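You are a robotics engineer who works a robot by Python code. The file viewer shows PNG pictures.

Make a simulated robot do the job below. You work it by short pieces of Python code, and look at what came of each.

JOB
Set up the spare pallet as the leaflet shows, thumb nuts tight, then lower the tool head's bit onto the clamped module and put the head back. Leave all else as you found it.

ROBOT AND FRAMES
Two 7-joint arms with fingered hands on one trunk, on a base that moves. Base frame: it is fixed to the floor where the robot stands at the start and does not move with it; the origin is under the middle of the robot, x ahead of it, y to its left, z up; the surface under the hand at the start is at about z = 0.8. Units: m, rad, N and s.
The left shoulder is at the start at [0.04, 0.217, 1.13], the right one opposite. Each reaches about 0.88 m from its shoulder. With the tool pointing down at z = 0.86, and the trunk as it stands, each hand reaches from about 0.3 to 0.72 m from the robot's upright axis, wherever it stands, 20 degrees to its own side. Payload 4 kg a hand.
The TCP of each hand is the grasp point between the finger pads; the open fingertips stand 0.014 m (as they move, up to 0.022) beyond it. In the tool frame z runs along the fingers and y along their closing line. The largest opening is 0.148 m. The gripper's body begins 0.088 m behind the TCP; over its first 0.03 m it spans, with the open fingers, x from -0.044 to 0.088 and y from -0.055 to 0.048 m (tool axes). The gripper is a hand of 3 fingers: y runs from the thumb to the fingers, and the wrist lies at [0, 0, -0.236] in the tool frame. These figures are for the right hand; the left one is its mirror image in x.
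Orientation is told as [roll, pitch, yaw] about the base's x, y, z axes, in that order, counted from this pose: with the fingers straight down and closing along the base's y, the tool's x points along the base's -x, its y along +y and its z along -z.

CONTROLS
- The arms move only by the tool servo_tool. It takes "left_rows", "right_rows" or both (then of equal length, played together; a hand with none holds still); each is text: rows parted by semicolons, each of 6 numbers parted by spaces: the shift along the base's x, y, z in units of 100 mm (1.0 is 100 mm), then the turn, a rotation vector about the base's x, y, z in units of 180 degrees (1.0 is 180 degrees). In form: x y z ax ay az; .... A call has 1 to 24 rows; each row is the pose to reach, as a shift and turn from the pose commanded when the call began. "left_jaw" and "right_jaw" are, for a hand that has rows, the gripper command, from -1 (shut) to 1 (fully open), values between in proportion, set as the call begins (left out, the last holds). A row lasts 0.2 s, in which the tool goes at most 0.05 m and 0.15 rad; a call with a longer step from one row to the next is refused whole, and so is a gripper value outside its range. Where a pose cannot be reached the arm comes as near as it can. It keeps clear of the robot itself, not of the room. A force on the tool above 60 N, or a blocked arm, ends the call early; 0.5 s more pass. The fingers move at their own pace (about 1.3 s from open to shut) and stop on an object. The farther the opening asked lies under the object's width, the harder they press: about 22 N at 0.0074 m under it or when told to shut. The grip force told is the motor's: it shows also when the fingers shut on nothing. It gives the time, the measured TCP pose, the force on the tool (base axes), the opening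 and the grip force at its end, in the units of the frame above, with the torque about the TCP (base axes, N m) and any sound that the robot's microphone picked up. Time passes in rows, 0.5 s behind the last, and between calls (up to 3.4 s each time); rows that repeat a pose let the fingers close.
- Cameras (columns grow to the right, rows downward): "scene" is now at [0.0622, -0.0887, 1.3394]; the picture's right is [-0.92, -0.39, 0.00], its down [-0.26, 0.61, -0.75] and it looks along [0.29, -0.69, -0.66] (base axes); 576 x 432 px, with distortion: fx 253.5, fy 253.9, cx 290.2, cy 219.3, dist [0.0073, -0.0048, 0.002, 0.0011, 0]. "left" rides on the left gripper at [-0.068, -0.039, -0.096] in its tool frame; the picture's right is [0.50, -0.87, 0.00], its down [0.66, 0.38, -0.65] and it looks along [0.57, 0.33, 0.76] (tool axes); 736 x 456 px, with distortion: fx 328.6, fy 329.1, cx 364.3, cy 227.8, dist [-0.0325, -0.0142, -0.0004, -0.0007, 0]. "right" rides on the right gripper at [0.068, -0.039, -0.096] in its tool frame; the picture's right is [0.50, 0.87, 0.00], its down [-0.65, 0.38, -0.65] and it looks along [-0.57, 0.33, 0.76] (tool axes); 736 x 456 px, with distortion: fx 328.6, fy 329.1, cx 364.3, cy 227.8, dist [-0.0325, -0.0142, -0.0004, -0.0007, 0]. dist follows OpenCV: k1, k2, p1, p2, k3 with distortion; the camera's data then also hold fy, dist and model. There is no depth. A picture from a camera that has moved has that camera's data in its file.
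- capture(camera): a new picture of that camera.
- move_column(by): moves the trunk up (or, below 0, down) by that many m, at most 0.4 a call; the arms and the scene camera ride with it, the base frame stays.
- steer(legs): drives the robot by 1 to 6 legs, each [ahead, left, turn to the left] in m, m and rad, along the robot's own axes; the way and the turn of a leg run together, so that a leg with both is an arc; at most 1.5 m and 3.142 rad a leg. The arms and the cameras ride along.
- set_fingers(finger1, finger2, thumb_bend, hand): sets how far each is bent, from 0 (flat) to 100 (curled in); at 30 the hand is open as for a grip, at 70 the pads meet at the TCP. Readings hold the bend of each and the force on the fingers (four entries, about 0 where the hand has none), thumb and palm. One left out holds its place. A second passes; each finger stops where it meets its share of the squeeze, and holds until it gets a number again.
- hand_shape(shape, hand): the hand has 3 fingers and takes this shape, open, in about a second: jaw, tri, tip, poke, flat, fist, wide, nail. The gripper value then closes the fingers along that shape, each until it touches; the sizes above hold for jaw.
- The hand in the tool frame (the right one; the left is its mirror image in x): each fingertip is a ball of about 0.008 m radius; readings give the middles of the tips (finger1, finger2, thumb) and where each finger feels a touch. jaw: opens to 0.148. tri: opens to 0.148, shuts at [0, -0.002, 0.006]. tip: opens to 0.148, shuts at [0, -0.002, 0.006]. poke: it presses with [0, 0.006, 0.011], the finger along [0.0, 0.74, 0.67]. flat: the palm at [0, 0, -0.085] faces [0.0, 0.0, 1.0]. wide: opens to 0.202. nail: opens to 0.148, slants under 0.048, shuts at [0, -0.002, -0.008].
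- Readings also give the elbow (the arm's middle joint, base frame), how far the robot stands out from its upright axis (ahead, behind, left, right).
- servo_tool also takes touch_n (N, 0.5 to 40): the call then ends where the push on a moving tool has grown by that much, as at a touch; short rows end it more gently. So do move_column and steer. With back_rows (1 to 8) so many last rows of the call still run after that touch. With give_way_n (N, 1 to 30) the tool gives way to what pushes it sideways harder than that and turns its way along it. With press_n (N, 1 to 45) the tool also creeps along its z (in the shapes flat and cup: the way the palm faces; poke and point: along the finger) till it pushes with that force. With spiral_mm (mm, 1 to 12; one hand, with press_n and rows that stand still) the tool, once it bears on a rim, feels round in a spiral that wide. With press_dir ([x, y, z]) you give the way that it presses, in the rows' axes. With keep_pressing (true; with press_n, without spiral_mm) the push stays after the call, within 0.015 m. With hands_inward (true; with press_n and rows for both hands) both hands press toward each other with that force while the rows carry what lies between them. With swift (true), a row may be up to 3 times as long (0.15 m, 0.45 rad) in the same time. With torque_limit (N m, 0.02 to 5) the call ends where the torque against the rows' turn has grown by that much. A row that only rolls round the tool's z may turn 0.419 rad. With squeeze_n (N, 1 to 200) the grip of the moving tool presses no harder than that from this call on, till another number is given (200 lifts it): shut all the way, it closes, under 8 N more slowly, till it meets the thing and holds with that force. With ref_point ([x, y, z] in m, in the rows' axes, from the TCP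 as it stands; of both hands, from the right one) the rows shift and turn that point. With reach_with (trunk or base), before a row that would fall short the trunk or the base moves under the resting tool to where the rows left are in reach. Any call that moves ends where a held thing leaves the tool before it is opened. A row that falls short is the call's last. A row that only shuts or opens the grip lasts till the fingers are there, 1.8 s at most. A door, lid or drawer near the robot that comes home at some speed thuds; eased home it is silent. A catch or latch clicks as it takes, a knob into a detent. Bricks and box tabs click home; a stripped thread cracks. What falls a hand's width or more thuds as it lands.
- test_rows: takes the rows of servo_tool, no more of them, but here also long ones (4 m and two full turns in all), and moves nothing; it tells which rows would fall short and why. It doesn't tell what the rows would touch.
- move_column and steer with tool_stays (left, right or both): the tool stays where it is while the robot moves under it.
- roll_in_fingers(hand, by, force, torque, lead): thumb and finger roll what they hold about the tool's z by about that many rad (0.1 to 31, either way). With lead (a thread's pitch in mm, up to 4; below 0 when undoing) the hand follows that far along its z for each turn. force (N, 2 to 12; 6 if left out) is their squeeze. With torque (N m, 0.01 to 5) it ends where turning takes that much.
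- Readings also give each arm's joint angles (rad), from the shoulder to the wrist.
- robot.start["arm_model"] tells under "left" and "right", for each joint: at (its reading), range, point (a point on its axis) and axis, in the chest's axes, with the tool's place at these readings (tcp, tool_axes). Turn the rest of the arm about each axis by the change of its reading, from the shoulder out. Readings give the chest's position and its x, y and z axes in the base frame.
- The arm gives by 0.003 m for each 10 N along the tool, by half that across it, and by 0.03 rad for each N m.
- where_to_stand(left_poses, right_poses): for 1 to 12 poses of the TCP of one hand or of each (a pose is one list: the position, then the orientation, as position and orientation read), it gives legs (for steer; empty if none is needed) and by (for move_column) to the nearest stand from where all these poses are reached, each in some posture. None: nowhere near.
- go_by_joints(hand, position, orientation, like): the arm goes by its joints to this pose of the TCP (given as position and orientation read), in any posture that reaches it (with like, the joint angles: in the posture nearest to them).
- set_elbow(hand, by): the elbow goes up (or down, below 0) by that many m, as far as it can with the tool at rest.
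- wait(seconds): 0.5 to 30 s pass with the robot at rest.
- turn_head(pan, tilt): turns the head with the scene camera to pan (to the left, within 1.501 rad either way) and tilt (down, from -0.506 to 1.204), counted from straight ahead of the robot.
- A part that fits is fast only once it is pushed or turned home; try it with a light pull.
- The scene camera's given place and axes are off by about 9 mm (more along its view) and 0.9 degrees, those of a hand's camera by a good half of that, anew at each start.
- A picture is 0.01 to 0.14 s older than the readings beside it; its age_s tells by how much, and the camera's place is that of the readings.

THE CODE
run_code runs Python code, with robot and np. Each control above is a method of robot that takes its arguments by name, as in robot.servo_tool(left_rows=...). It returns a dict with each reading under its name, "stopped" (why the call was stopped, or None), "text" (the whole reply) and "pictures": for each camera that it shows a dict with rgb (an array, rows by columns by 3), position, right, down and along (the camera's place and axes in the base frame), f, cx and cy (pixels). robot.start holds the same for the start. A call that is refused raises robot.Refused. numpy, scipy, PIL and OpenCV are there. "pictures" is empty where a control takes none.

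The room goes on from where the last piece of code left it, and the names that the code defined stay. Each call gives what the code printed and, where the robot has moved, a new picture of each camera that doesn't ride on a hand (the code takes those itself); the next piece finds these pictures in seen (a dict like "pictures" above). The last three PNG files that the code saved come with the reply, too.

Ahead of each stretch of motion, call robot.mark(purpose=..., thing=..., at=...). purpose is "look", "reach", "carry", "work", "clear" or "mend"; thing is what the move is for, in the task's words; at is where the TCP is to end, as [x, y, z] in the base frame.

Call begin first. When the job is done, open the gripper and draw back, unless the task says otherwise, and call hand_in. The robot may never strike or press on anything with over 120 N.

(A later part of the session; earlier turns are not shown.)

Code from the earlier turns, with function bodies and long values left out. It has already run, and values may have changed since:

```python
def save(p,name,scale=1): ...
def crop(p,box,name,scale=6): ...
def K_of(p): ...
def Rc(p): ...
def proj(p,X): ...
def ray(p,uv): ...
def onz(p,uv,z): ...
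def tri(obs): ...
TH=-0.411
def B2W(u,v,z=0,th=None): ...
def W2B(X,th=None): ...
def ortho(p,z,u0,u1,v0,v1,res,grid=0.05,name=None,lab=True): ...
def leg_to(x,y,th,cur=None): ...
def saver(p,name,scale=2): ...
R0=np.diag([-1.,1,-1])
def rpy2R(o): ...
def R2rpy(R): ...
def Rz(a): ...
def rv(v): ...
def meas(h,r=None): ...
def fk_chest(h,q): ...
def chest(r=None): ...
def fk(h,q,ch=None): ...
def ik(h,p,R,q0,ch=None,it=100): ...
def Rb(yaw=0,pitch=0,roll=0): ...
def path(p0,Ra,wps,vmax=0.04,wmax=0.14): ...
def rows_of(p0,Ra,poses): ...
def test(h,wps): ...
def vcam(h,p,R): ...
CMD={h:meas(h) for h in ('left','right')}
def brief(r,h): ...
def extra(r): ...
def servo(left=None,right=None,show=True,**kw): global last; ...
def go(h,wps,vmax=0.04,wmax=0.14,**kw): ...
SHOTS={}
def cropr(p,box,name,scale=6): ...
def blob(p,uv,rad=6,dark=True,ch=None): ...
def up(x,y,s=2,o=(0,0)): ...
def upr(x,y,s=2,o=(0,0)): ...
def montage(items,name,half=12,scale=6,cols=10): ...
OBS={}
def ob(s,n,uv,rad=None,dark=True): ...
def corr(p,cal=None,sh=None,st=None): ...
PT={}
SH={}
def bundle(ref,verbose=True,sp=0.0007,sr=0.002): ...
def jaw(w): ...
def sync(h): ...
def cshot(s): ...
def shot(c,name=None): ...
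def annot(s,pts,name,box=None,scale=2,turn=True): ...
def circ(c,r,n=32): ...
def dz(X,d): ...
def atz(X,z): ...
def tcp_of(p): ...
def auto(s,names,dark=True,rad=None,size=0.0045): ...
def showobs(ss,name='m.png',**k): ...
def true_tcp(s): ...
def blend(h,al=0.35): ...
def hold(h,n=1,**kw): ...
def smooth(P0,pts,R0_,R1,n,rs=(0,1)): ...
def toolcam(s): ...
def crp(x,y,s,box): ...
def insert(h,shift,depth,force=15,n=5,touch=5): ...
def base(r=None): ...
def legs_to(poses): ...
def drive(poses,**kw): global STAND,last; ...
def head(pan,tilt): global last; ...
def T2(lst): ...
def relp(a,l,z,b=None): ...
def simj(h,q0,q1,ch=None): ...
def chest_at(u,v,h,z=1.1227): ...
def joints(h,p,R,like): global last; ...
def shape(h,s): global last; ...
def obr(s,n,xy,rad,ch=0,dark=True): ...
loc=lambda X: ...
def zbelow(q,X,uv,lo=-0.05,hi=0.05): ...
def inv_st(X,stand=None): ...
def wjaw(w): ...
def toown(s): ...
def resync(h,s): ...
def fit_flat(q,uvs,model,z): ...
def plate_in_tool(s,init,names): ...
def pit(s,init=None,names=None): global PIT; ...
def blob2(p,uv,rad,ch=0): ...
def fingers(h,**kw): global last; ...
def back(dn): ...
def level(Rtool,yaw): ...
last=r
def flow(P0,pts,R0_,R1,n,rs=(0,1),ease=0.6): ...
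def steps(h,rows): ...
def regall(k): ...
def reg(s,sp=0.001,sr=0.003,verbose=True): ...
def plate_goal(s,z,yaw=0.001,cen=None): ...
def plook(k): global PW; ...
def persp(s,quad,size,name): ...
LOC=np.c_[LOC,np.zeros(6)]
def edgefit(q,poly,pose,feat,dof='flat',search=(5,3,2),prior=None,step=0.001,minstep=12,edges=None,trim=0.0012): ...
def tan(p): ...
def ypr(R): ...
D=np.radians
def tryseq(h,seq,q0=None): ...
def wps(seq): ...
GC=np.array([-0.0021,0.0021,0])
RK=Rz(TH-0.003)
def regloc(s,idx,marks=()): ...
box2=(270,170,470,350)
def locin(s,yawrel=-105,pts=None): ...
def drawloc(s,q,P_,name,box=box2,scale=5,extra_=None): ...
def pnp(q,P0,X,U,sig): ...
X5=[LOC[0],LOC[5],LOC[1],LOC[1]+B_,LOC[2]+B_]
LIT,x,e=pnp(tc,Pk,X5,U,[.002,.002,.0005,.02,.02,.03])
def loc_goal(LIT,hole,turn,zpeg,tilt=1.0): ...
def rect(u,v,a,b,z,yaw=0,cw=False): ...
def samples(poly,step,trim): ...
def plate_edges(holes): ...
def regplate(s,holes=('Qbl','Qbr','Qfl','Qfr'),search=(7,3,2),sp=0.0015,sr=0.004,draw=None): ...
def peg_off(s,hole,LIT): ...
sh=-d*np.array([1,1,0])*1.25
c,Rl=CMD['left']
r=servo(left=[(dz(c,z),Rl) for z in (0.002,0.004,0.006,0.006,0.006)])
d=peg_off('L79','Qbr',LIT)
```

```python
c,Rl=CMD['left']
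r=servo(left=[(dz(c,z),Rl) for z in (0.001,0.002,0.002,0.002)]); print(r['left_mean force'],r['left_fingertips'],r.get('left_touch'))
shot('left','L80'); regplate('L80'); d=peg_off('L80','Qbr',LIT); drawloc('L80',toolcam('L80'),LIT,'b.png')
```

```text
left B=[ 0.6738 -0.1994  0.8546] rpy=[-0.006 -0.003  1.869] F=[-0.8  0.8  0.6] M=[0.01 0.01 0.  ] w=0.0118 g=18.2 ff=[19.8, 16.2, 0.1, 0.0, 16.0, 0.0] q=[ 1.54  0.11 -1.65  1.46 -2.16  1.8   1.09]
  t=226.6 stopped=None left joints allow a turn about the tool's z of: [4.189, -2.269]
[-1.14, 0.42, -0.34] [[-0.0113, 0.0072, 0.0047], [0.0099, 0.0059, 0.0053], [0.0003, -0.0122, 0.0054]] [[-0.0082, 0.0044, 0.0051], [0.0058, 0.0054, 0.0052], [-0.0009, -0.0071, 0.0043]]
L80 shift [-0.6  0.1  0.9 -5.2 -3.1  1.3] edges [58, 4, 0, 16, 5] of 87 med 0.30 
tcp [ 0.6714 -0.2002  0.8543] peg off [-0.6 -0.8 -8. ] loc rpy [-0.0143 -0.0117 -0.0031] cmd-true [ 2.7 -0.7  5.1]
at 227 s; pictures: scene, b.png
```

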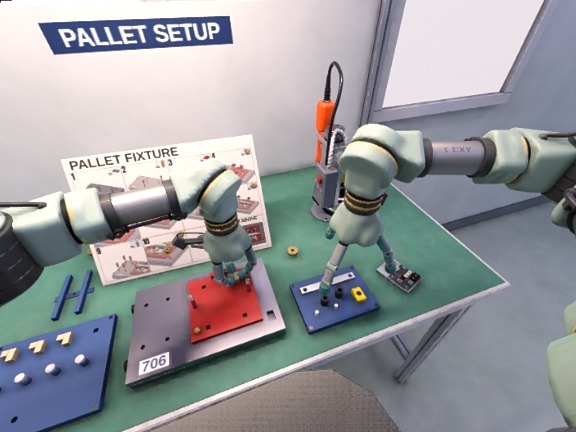

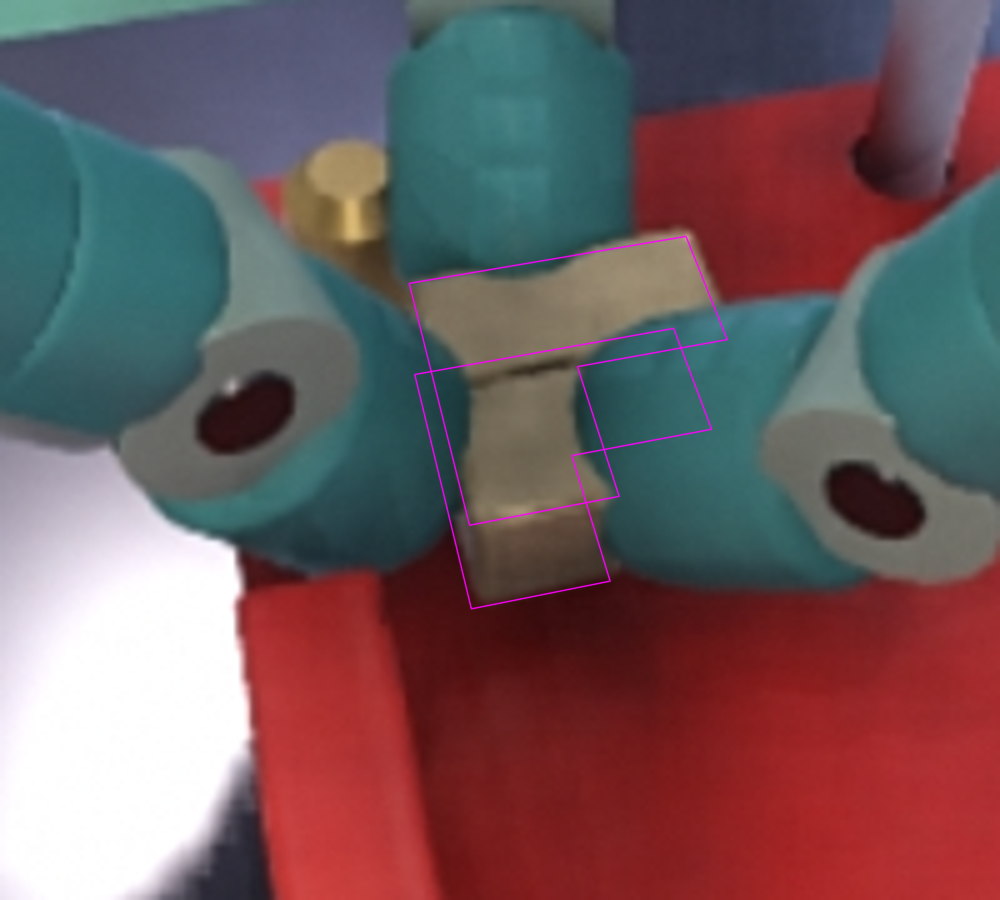

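```python
r=hold('left',7,press_n=32); print(r['left_fingertips'],r.get('left_touch'))
shot('left','L81'); regplate('L81'); d=peg_off('L81','Qbr',LIT); drawloc('L81',toolcam('L81'),LIT,'b.png')
```

```text
left B=[ 0.6724 -0.2011  0.8517] rpy=[-0.011  0.002  1.87 ] F=[-2.   4.5 32.7] M=[0.11 0.07 0.06] w=0.0125 g=18.0 ff=[34.6, 26.4, 0.0, 0.0, 28.1, 0.0] q=[ 1.53  0.1  -1.65  1.45 -2.17  1.79  1.09]
  t=228.2 stopped=None left joints allow a turn about the tool's z of: [4.189, -2.269]
[[-0.0113, 0.0072, 0.0047], [0.0105, 0.0071, 0.0052], [0.0006, -0.0108, 0.0045]] [[-0.0085, 0.0057, 0.0085], [0.008, 0.0066, 0.0078], [-0.0013, -0.0093, 0.0077]]
L81 shift [-0.8  0.1  0.1  1.6 -0.5  0.3] edges [48, 5, 0, 16, 8] of 77 med 0.14 
tcp [ 0.6725 -0.2002  0.8522] peg off [  0.6  -0.8 -10. ] loc rpy [-0.0146 -0.0145 -0.0004] cmd-true [-0.1 -0.9 -0.5]
at 228 s; pictures: scene, b.png
```

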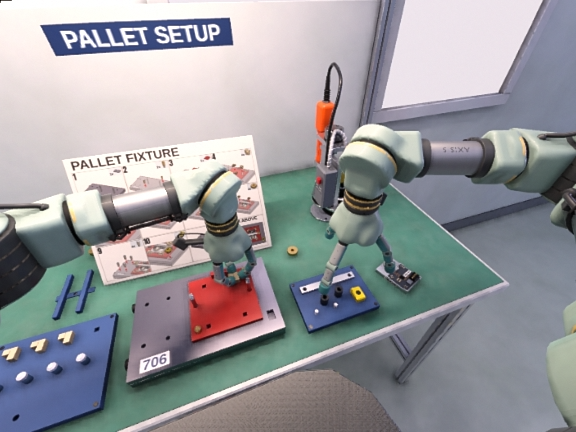

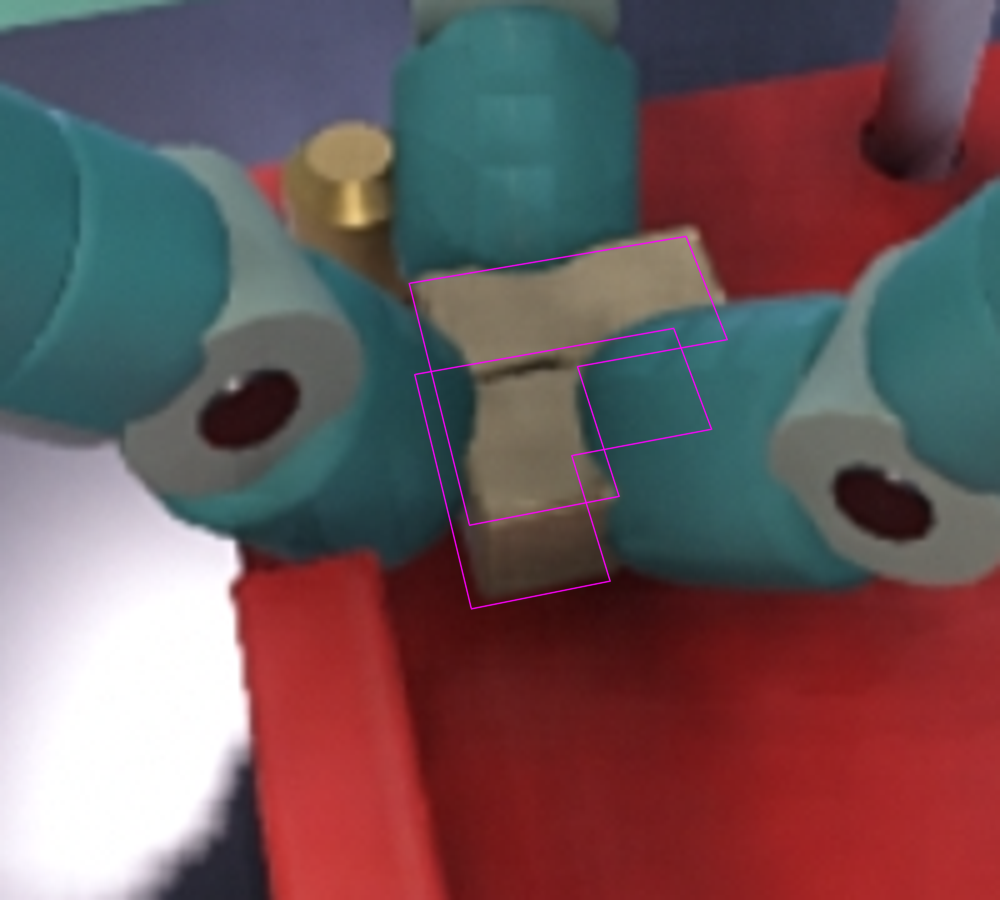

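```python
def offload(h,force):
    "after a press the command lies under the tool"
    p,R=CMD[h]; CMD[h]=(dz(p,-0.00033*force),R)
a,Ra=toown('L81'); Rl=CMD['left'][1]; CMD['left']=(atz(a,a[2]),Rl); offload('left',32)
r=servo(left=[(dz(a,-0.004),Rl),(dz(a,0.0005),Rl),(dz(a,0.001),Rl)],left_jaw=jaw(0.026))
top=atz(PT['Qbr']+Rz(TH)@np.array([-0.004,0.004,0]),0.869)
r=servo(left=[(dz(a,0.008),Rl),(top,Rl)],show=False)
shot('left','L82'); regplate('L82'); print(W2B(true_tcp('L82')[0]),W2B(top))
q=cshot('L82'); P_,inf=edgefit(q,LOC,(atz(PT['Qbr'],0.85),Rz(TH)),np.clip(SHOTS['L82']['rgb'][...,1].astype(float),0,255),minstep=20); print(W2B(P_[0]-PT['Qbr']),ypr(P_[1]),inf)
drawloc('L82',q,P_,'b.png')
```

```text
left B=[ 0.6739 -0.2008  0.8527] rpy=[-0.009 -0.003  1.868] F=[-0.5 -0.6  9.4] M=[ 0.   -0.01  0.  ] w=0.0271 g=0.0 ff=[3.1, 3.2, 0.0, 0.0, 3.4, 0.1] q=[ 1.54  0.11 -1.65  1.46 -2.17  1.79  1.09]
  t=229.4 stopped=None left joints allow a turn about the tool's z of: [4.189, -2.269]
L82 shift [-0.4  0.3  0.5 -1.9 -1.5  1.4] edges [53, 5, 0, 16, 0] of 75 med 0.17 
[ 0.6684 -0.1979  0.864 ] [ 0.6688 -0.1981  0.869 ]
[0.0008 0.0003 0.012 ] [-0.     -0.     -0.0101] {'n': 60, 'of': 80, 'dil': np.float64(0.06), 'med': 0.36}
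at 230 s; pictures: scene, b.png
```

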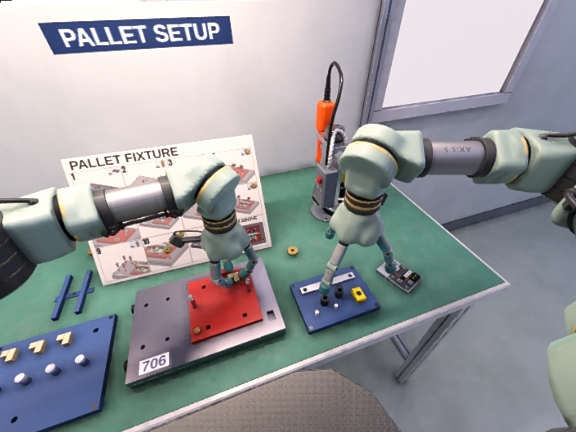

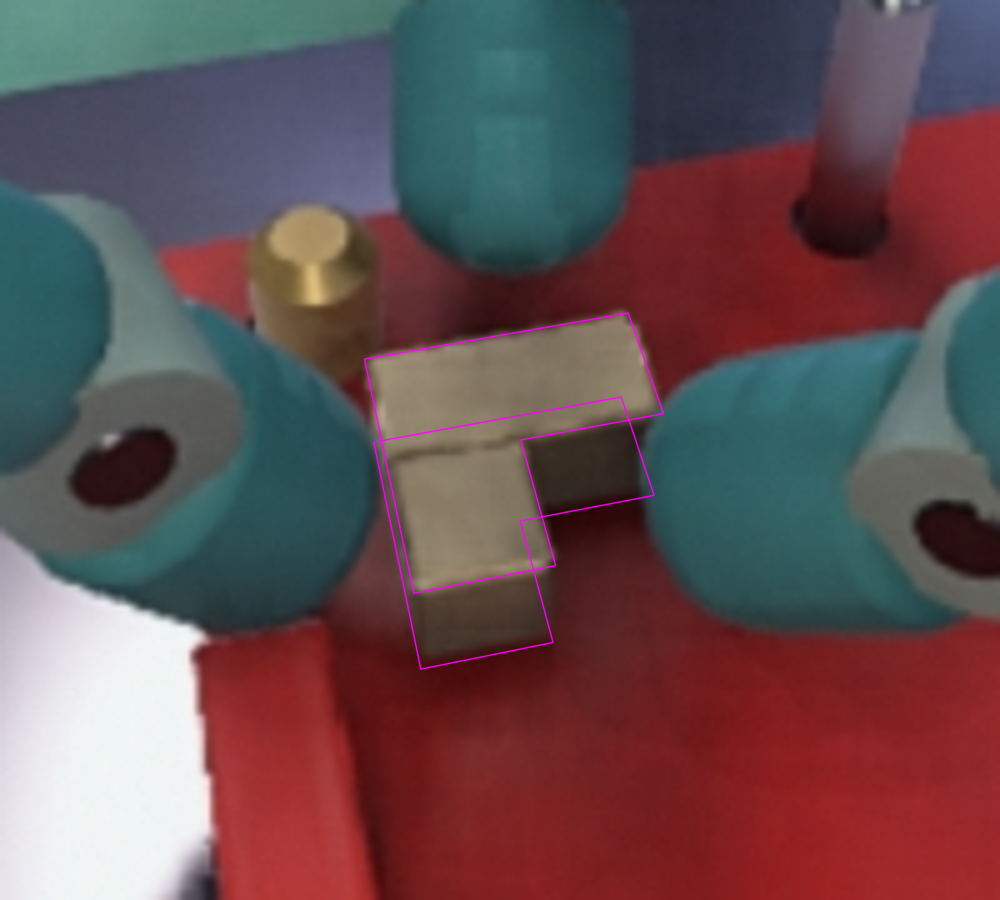

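```python
resync('left','L82'); c,Rl=CMD['left']; top=atz(top,0.8675)
r=servo(left=[(top,Rl),(top,Rl)],left_jaw=jaw(0.001))
r=hold('left',7,press_n=20); print(r['left_fingertips'],r.get('left_touch'))
shot('left','L83'); regplate('L83'); print(W2B(true_tcp('L83')[0])); cropr(SHOTS['L83'],box2,'b.png',5)
```

```text
left B=[ 0.6704 -0.1983  0.8679] rpy=[-0.006 -0.006  1.868] F=[ 0.1 -0.3  0. ] M=[-0.02  0.01  0.  ] w=0.0032 g=0.0 ff=[0.1, 0.1, 0.0, 0.0, 0.1, 0.0] q=[ 1.56  0.12 -1.64  1.49 -2.15  1.82  1.09]
  t=231.4 stopped=None left joints allow a turn about the tool's z of: [4.189, -2.269]
left B=[ 0.6675 -0.1976  0.8648] rpy=[-0.004 -0.003  1.87 ] F=[-3.5  2.4 19.5] M=[0.02 0.14 0.02] w=0.0000 g=18.8 ff=[0.1, 0.1, 0.1, 0.0, 0.1, 0.0] q=[ 1.56  0.12 -1.64  1.48 -2.15  1.81  1.09]
  t=233.0 stopped=None left joints allow a turn about the tool's z of: [4.189, -2.269]
[[-0.0044, 0.0024, 0.0058], [0.0048, 0.002, 0.0056], [0.0, -0.0073, 0.0063]] None
L83 shift [-0.3 -0.6  1.   0.6 -1.3  1.6] edges [57, 5, 0, 16, 16] of 94 med 0.18 
[ 0.6675 -0.1981  0.8648]
at 233 s; pictures: scene, b.png
```

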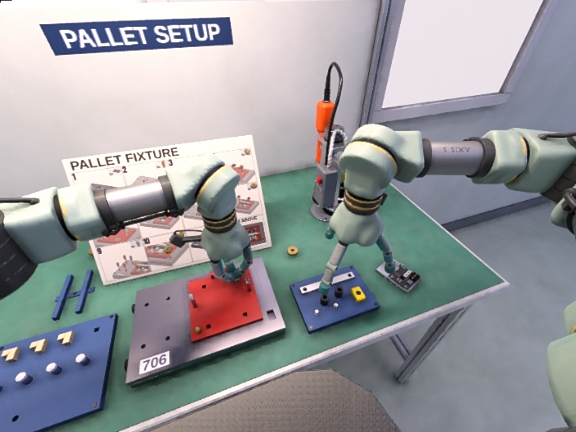

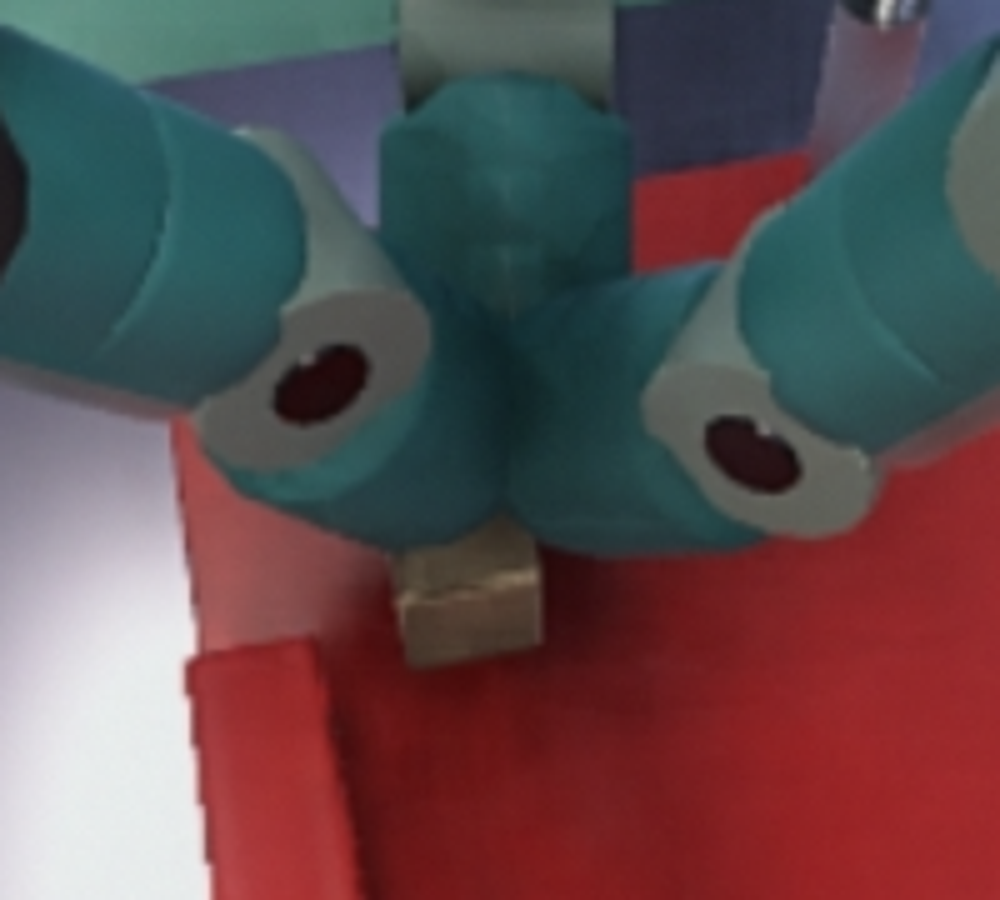

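```python
def offload(h,force):
    p,R=CMD[h]; CMD[h]=(dz(p,-0.00043*force),R)
def to_loc(i,yaw,via,n,rs=(0.15,0.9),lift=()):
    g=PT['K%d'%i]+RK@GC; c,Rl=CMD['left']
    robot.mark(purpose='reach',thing='corner locator',at=list(map(float,atz(g,0.829))))
    rows=[(p_,Rl) for p_ in lift]; c=rows[-1][0] if rows else c
    turn=D(yaw)-0.003-ypr(Rl@R0)[2]
    Rg=Rb(D(yaw)-0.003); pts=list(via)+[atz(g,0.872)+B2W(0,-0.006),atz(g,0.846)]
    rows+=flow(c,pts,Rl,Rg,n,rs=rs,ease=0.4)
    print(steps('left',rows)); return servo(left=rows,left_jaw=jaw(0.028)),g,Rg
resync('left','L83'); c=CMD['left'][0]; offload('left',19.5)
r,g,Rg=to_loc(1,105,[B2W(0.669,-0.18,0.897),B2W(0.668,-0.10,0.903),B2W(0.662,0.08,0.89)],11,lift=[dz(c,0.003),dz(c,0.018)])
for cam,n in (('right','R84'),('left','L84'),('scene','S84')): shot(cam,n)
regloc('L84',[1,2],['A','B','C','D']); print(W2B(g))
saver(SHOTS['L84'],'a.png',1.6)
```

```text
(np.float64(0.040554231676800376), np.float64(0.005366730043830811))
left B=[0.662  0.1455 0.8437] rpy=[-0.001  0.002  1.827] F=[ 0.2 -0.2 -0.3] M=[ 0.01 -0.01 -0.01] w=0.0283 g=0.0 ff=[0.1, 0.0, 0.0, 0.0, 0.0, 0.0] q=[ 1.58  0.93 -1.74  1.77 -2.11  1.68  0.58]
  t=236.8 stopped=None left joints allow a turn about the tool's z of: [3.665, -2.967]
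 K 1 [-0.0013 -0.001   0.    ] -0.0084 {'n': 73, 'of': 80, 'dil': np.float64(-0.02), 'med': 0.2}
 K 2 [-0.0011 -0.0007  0.    ] -0.0019 {'n': 77, 'of': 80, 'dil': np.float64(-0.16), 'med': 0.26}
L84 shift [ 1.2  0.1 -0.4  4.5  1.5 -2.4] res {'K1_0': [0.6, -0.2], 'K1_1': [0.1, -0.4], 'K1_5': [0.5, 0.1], 'K2_0': [-0.1, 0.2], 'K2_1': [-0.2, -0.0], 'K2_5': [-0.2, 0.2], 'A': [0.1, 0.5], 'B': [0.1, -3.9], 'C': [0.1, 0.1], 'D': [-4.8, 0.4]} tcp [0.6625 0.1441 0.8429]
[0.66   0.1422 0.825 ]
at 237 s; pictures: scene, a.png
```

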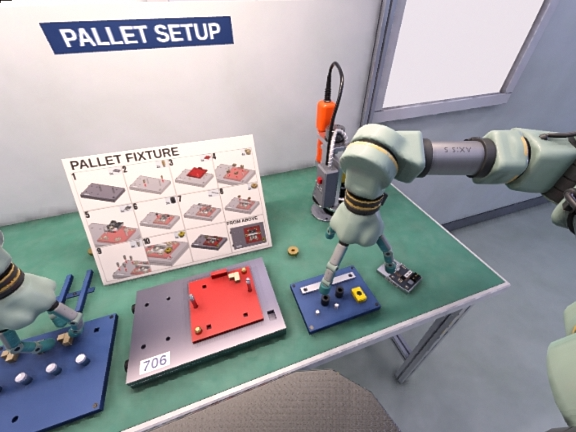

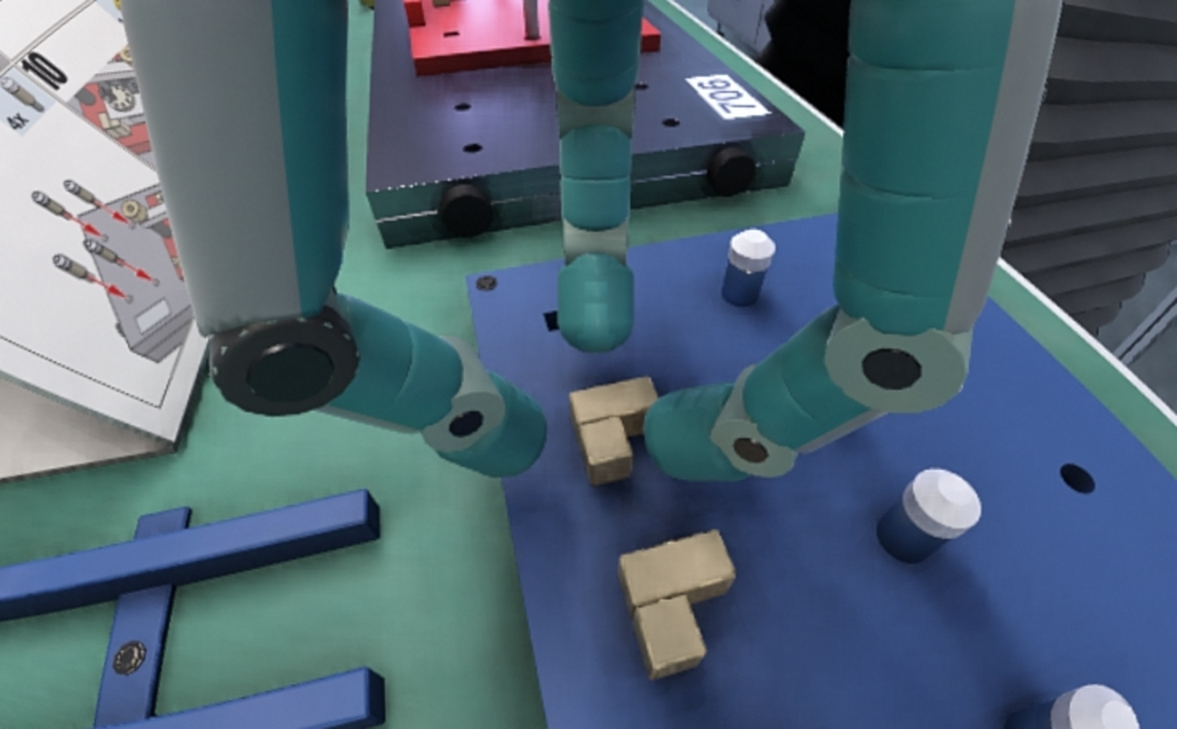

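```python
for n in ['B','D']: OBS.pop(('L84',n))
reg('L84')
def take_loc(s,g,Rg,z=0.8292):
    resync('left',s); pg=atz(g,z)
    r=servo(left=[(dz(pg,0.009),Rg),(dz(pg,0.002),Rg),(pg,Rg)],show=False)
    r=hold('left',2,left_jaw=-1,squeeze_n=16); print(r['left_fingertips'],r.get('left_touch')); return r
r=take_loc('L84',g,Rg)
shot('left','L85'); regloc('L85',[2],['A','C'])
a,Ra=true_tcp('L85'); Pk=(Ra.T@(PT['K1']-a),Ra.T@RK); print(Pk[0]); drawloc('L85',toolcam('L85'),Pk,'b.png')
```

```text
L84 shift [ 1.2  0.1 -0.4  1.1 -0.3 -1. ] res {'K1_0': [0.5, -0.2], 'K1_1': [0.1, -0.4], 'K1_5': [0.3, 0.1], 'K2_0': [-0.0, 0.2], 'K2_1': [-0.1, -0.1], 'K2_5': [-0.2, 0.2], 'A': [-0.3, 0.0], 'C': [-0.2, -0.0]} tcp [0.6625 0.1441 0.8428]
left B=[0.6609 0.1415 0.8313] rpy=[-0.002  0.003  1.826] F=[2.  0.5 0.6] M=[-0.02 -0.06 -0.01] w=0.0112 g=15.9 ff=[14.5, 12.1, 0.0, 0.1, 16.0, 0.0] q=[ 1.56  0.93 -1.74  1.78 -2.12  1.66  0.61]
  t=239.4 stopped=None left joints allow a turn about the tool's z of: [3.665, -2.793]
[[-0.0118, 0.0076, 0.006], [0.0103, 0.0049, 0.0053], [0.0002, -0.0121, 0.0058]] [[-0.0086, 0.0046, 0.0053], [0.0055, 0.0049, 0.0059], [-0.0012, -0.0076, 0.0054]]
 K 2 [-0.001   0.0006  0.    ] -0.0056 {'n': 67, 'of': 80, 'dil': np.float64(-0.09), 'med': 0.32}
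L85 shift [ 0.6 -1.  -0.3  1.2 -0.8 -0.4] res {'K2_0': [0.2, -0.0], 'K2_1': [-0.1, -0.1], 'K2_5': [0.1, 0.2], 'A': [-0.2, -0.0], 'C': [0.1, -0.1]} tcp [0.6596 0.1409 0.8308]
[ 0.0014 -0.0022  0.0058]
at 239 s; pictures: scene, b.png
```

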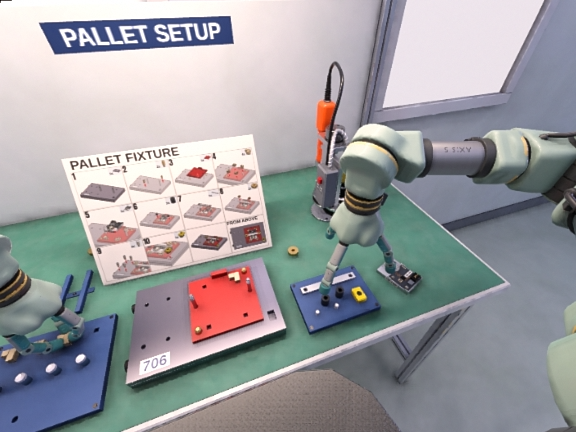

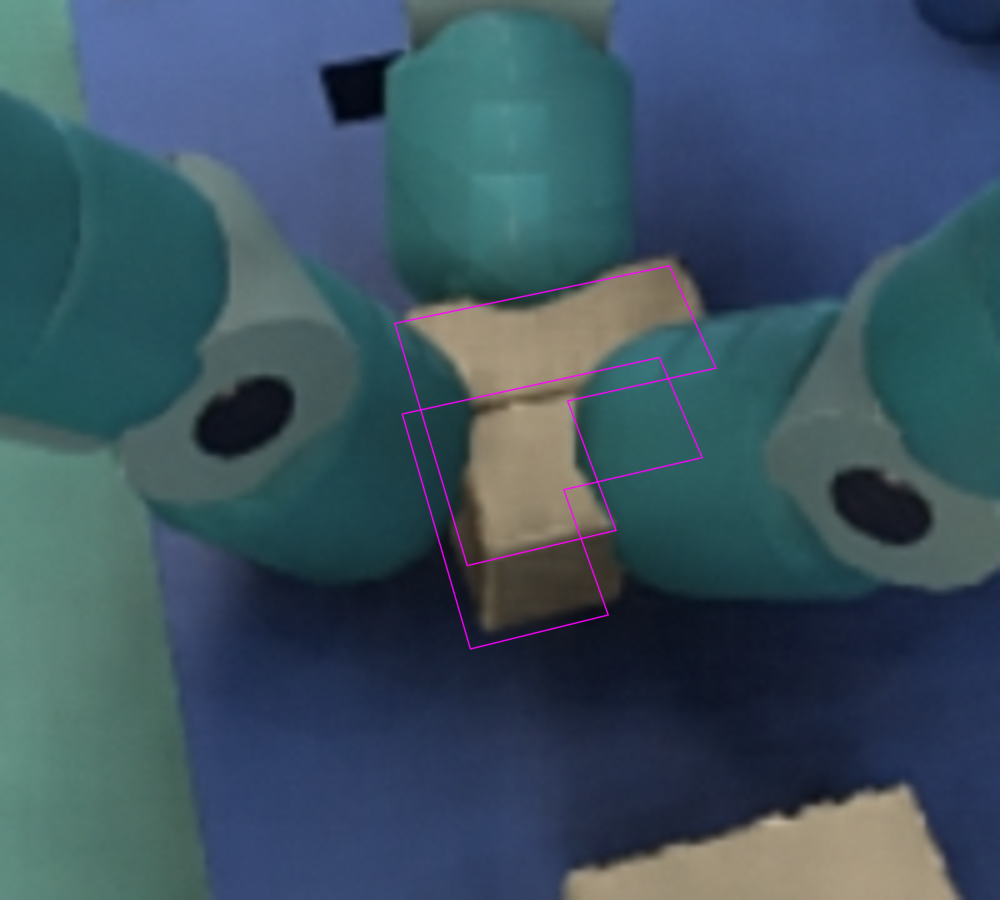

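```python
LIT=(np.array([0.0022,-0.0012,0.0054]),Pk[1])
ph,Rh=loc_goal(LIT,'Qfr',-90,0.8435,0); print(W2B(ph),ypr(Rh@R0))
robot.mark(purpose='carry',thing='corner locator',at=list(map(float,dz(ph,-0.014))))
resync('left','L85'); c,Rl=CMD['left']
rows=[(dz(c,z),Rl) for z in (0.004,0.011,0.022)]
rows+=flow(rows[-1][0],[B2W(0.655,0.125,0.885),B2W(0.60,-0.03,0.903),B2W(0.578,-0.14,0.903),atz(ph,0.893)+B2W(0,0.008),ph],Rl,Rh,15,rs=(0.05,0.88),ease=0.4)
print(steps('left',rows))
r=servo(left=rows)
for cam,n in (('right','R86'),('left','L86'),('scene','S86')): shot(cam,n)
regplate('L86',draw='a.png'); drawloc('L86',toolcam('L86'),LIT,'b.png'); cropr(SHOTS['R86'],(440,60,560,180),'c.png',8)
```

```text
[ 0.5764 -0.2009  0.8689] [0.    0.    0.257]
(np.float64(0.03462681946657395), np.float64(0.13831649694671183))
left B=[ 0.5798 -0.201   0.8682] rpy=[0.    0.001 0.262] F=[-0.1  0.4 -0.9] M=[-0.01 -0.    0.  ] w=0.0113 g=16.2 ff=[16.5, 12.2, 0.0, 0.0, 15.6, 0.0] q=[ 1.66  0.14 -1.76  1.84 -2.03  1.65 -0.11]
  t=244.3 stopped=None left joints allow a turn about the tool's z of: [2.967, -3.665]
L86 shift [-1.8  0.4  0.6 -3.1 -1.9  0.1] edges [59, 4, 0, 0, 0] of 63 med 0.22
at 244 s; pictures: scene, a.png, b.png, c.png
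```

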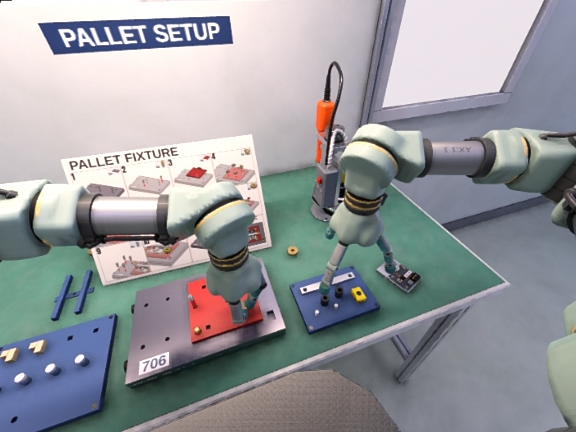

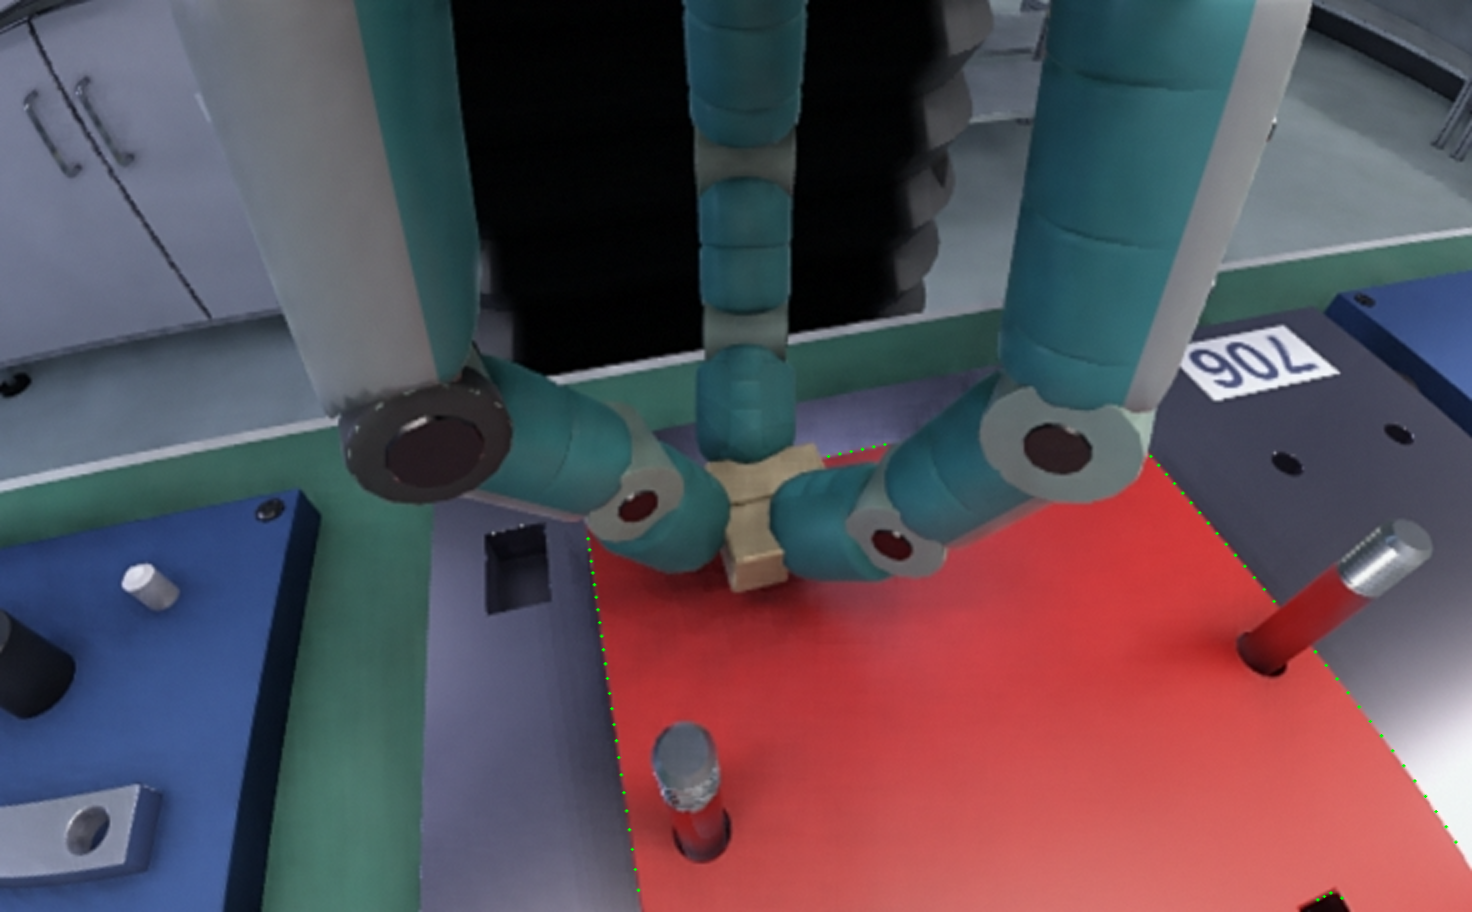

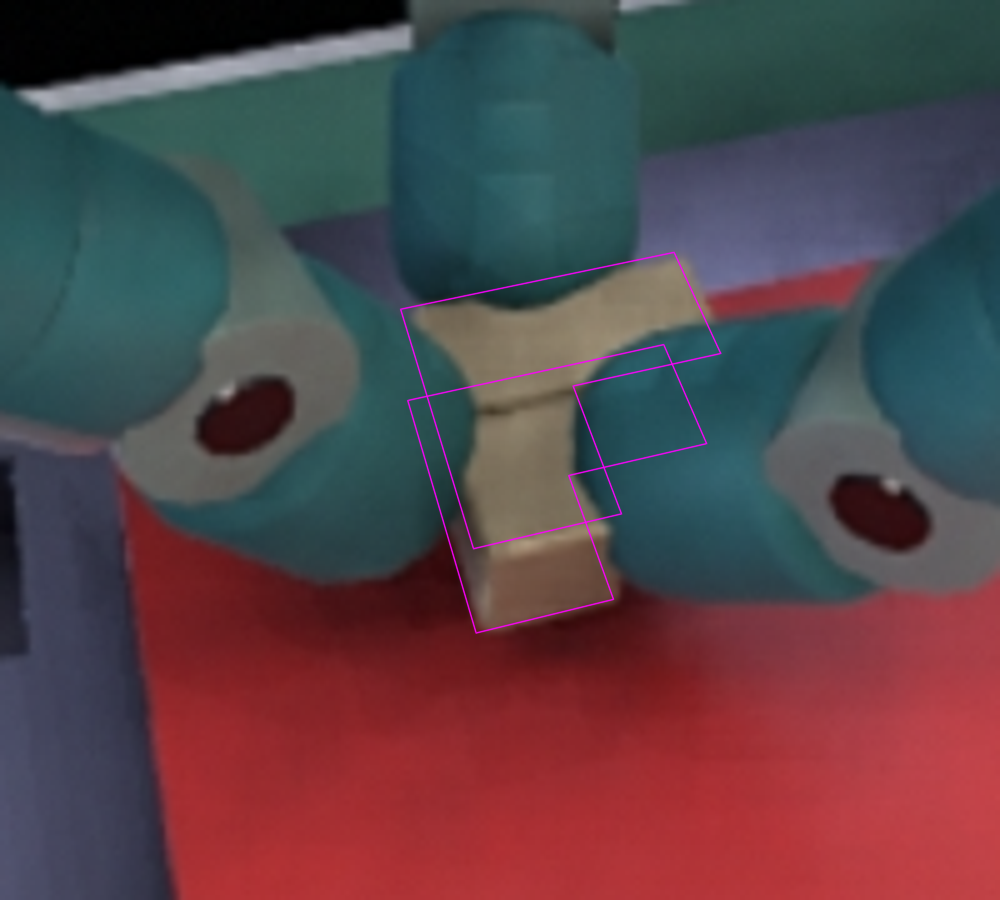

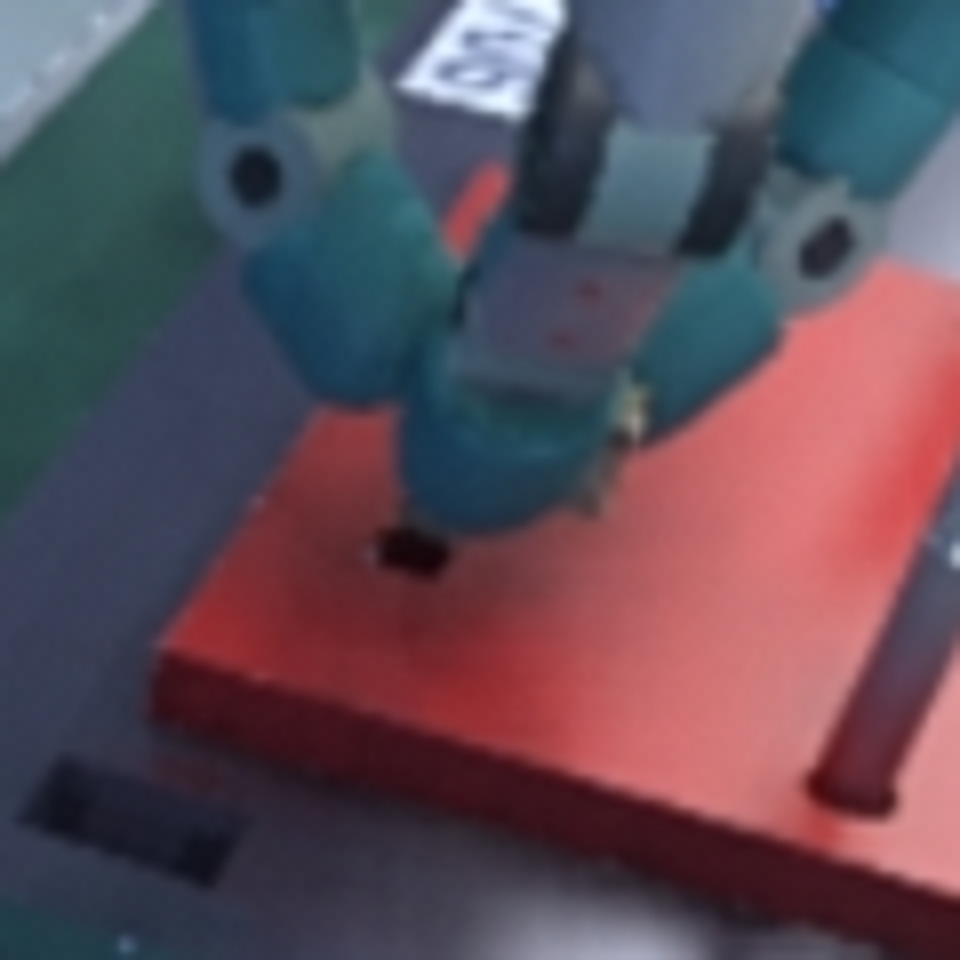

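```python
U=[crp(x,y,5,box2) for x,y in ((409,313),(684,257),(481,550),(483,628),(620,597))]
LIT,x,e=pnp(toolcam('L86'),(np.array([0.0016,-0.002,0.0056]),Pk[1]),X5,U,[.002,.002,.0005,.02,.02,.03]); print(LIT[0],x,e)
auto('L86',['C','D','RfL']); regplate('L86')
PEG=np.array([-0.0006,0.0008,-0.0205])
d=peg_off('L86','Qfr',LIT)
drawloc('L86',toolcam('L86'),LIT,'b.png')
```

```text
[ 0.0022 -0.0004  0.0061] [-1.4 -1.  -0.5 -2.9  1.8 -8.8] [-0.2  0.7  0.3  0.5 -0.   0.2 -0.  -0.8  0.  -0.5]
L86 shift [-1.8  0.5  0.6 -5.2 -3.3 -2.2] edges [59, 5, 0, 0, 0] of 64 med 0.22 {'C': [-0.2, -0.4], 'D': [-0.3, -0.6], 'RfL': [10.6, -0.2]}
tcp [ 0.5775 -0.2016  0.868 ] peg off [1.3 0.1 3.4] loc rpy [ 0.0015 -0.0007 -1.5755] cmd-true [-1.1  0.7  0.9]
at 244 s; pictures: b.png
```

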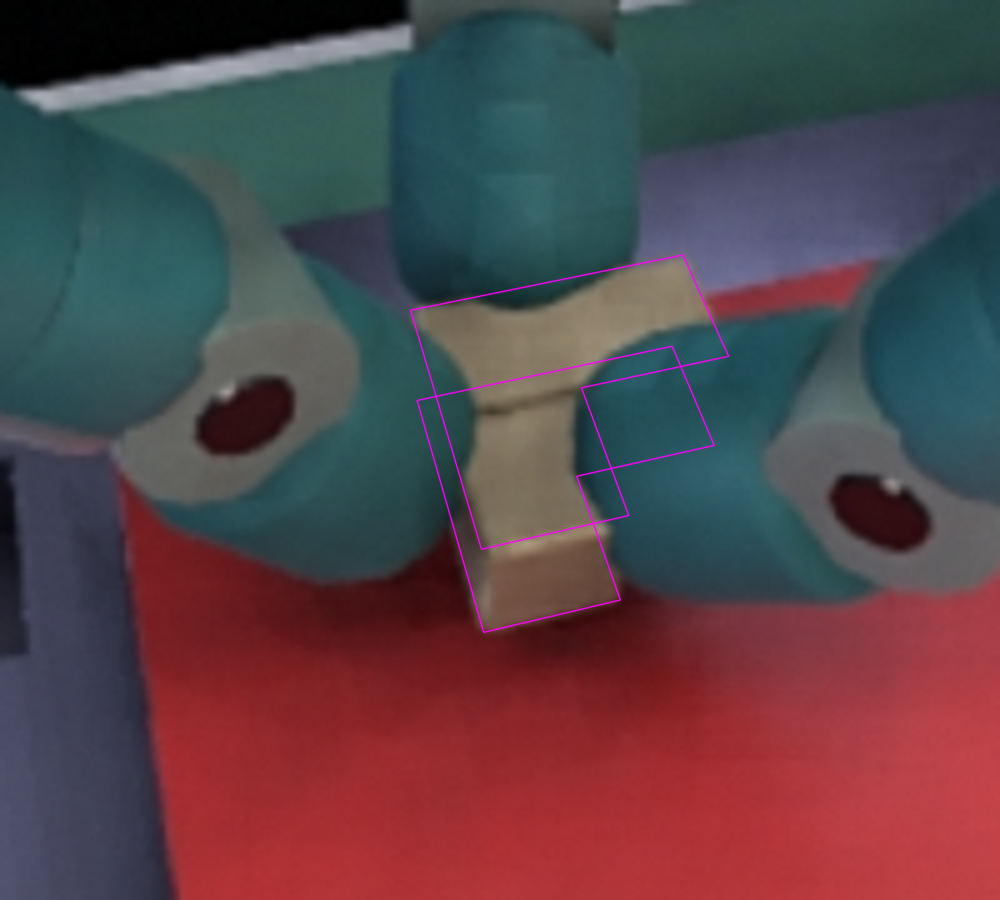

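```python
ob('L86','RfL',proj(cshot('L86'),PT['RfL'])[0],8); regplate('L86'); d=peg_off('L86','Qfr',LIT)
def sink(s,d,depth,gain=1.15,touch=4):
    resync('left',s); c,Rl=CMD['left']; p1=c-gain*d*np.array([1,1,0]); H=d[2]+depth
    zs=np.r_[0.0008,np.linspace(0.003,H,int(np.ceil((H-0.003)/0.0025))+1)]
    return servo(left=[(dz(p1,-z),Rl) for z in zs],touch_n=touch)
r=sink('L86',d,0.0095)
shot('left','L87'); SH['L87']=SH['L86'].copy(); regplate('L87'); auto('L87',['C','D']); regplate('L87'); d=peg_off('L87','Qfr',LIT); drawloc('L87',toolcam('L87'),LIT,'b.png')
```

```text
L86 shift [-1.5  0.4  0.8 -5.8 -1.  -0.7] edges [59, 4, 0, 0, 0] of 64 med 0.24 {'C': [-0.4, -0.4], 'D': [-0.3, -0.6], 'RfL': [0.5, -2.4]}
tcp [ 0.5778 -0.2016  0.8682] peg off [1.5 0.1 3.6] loc rpy [-0.0003 -0.0021 -1.574 ] cmd-true [-1.4  0.7  0.7]
left B=[ 0.5742 -0.2016  0.8634] rpy=[0.    0.001 0.262] F=[-0.   0.1  1.4] M=[ 0.   -0.01  0.01] w=0.0120 g=16.5 ff=[17.5, 12.8, 0.0, 0.0, 16.5, 0.0] q=[ 1.65  0.13 -1.76  1.86 -2.04  1.65 -0.09]
  t=246.2 stopped=stopped in row 7 (left hand): the force on the tool changed by as much as was asked; the commanded pose now lies on the row's line, as far along as the tool got left joints allow a turn about the tool's z of: [2.967, -3.665] | stopped in row 7 (left hand): the force on the tool changed by as much as was asked; the commanded pose now lies on the row's line, as far along as the tool got
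L87 shift [-1.6  0.   1.2 -1.4 -3.6  0.7] edges [57, 0, 0, 0, 0] of 57 med 0.12 
L87 shift [-1.1  0.2  1.8 -6.7 -2.2 -2.7] edges [56, 0, 0, 0, 0] of 56 med 0.19 {'C': [-0.0, -0.2], 'D': [-0.1, -0.4]}
tcp [ 0.5737 -0.2022  0.8632] peg off [-2.5 -0.5 -1.4] loc rpy [ 0.0005 -0.0017 -1.5758] cmd-true [0.5 0.6 0.2]
at 246 s; pictures: scene, b.png
```

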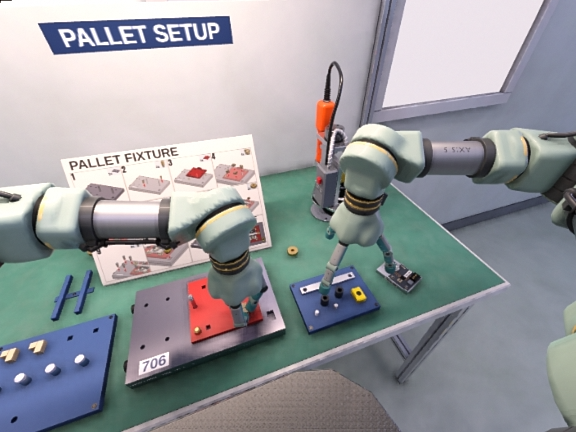

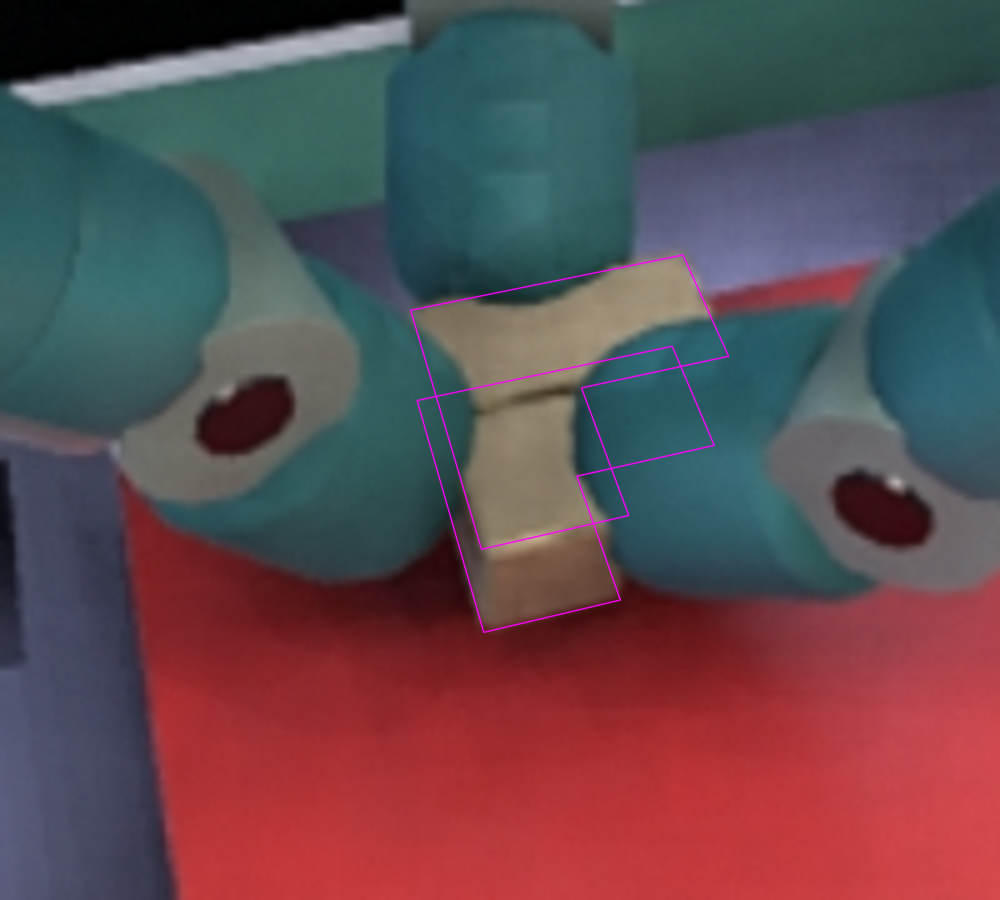

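```python
def slide(d,gain=1.15,n=5,f=4):
    c,Rl=CMD['left']; sh=-d*np.array([1,1,0])*gain; k=max(2,int(np.ceil(np.linalg.norm(sh)/0.0008)))
    return servo(left=[(c+sh*min(1,(i+1)/k),Rl) for i in range(k+n)],press_n=f)
r=slide(d,1.1,5)
def loclook(s,prev,hole,marks):
    shot('left',s); SH[s]=SH[prev].copy(); regplate(s); auto(s,marks); regplate(s); d=peg_off(s,hole,LIT); drawloc(s,toolcam(s),LIT,'b.png'); return d
d=loclook('L88','L87','Qfr',['C','D'])
```

```text
left B=[ 0.5778 -0.2012  0.8614] rpy=[-0.002  0.001  0.261] F=[-1.3 -0.2  3.6] M=[-0.02  0.01  0.02] w=0.0123 g=15.7 ff=[18.0, 13.4, 0.1, 0.1, 16.9, 0.0] q=[ 1.65  0.13 -1.76  1.85 -2.04  1.64 -0.1 ]
  t=248.1 stopped=None left joints allow a turn about the tool's z of: [2.967, -3.665]
L88 shift [-0.8 -1.   0.9 -4.1 -1.6  0. ] edges [59, 3, 0, 0, 0] of 62 med 0.22 
L88 shift [-0.9 -0.8  1.  -5.9 -1.9 -2.7] edges [59, 4, 0, 0, 0] of 63 med 0.24 {'C': [-0.0, -0.1], 'D': [-0.3, -0.4]}
tcp [ 0.5756 -0.2019  0.8628] peg off [-0.6 -0.2 -1.8] loc rpy [ 0.0007 -0.0029 -1.5778] cmd-true [ 2.2  0.7 -1.4]
at 248 s; pictures: scene, b.png
```

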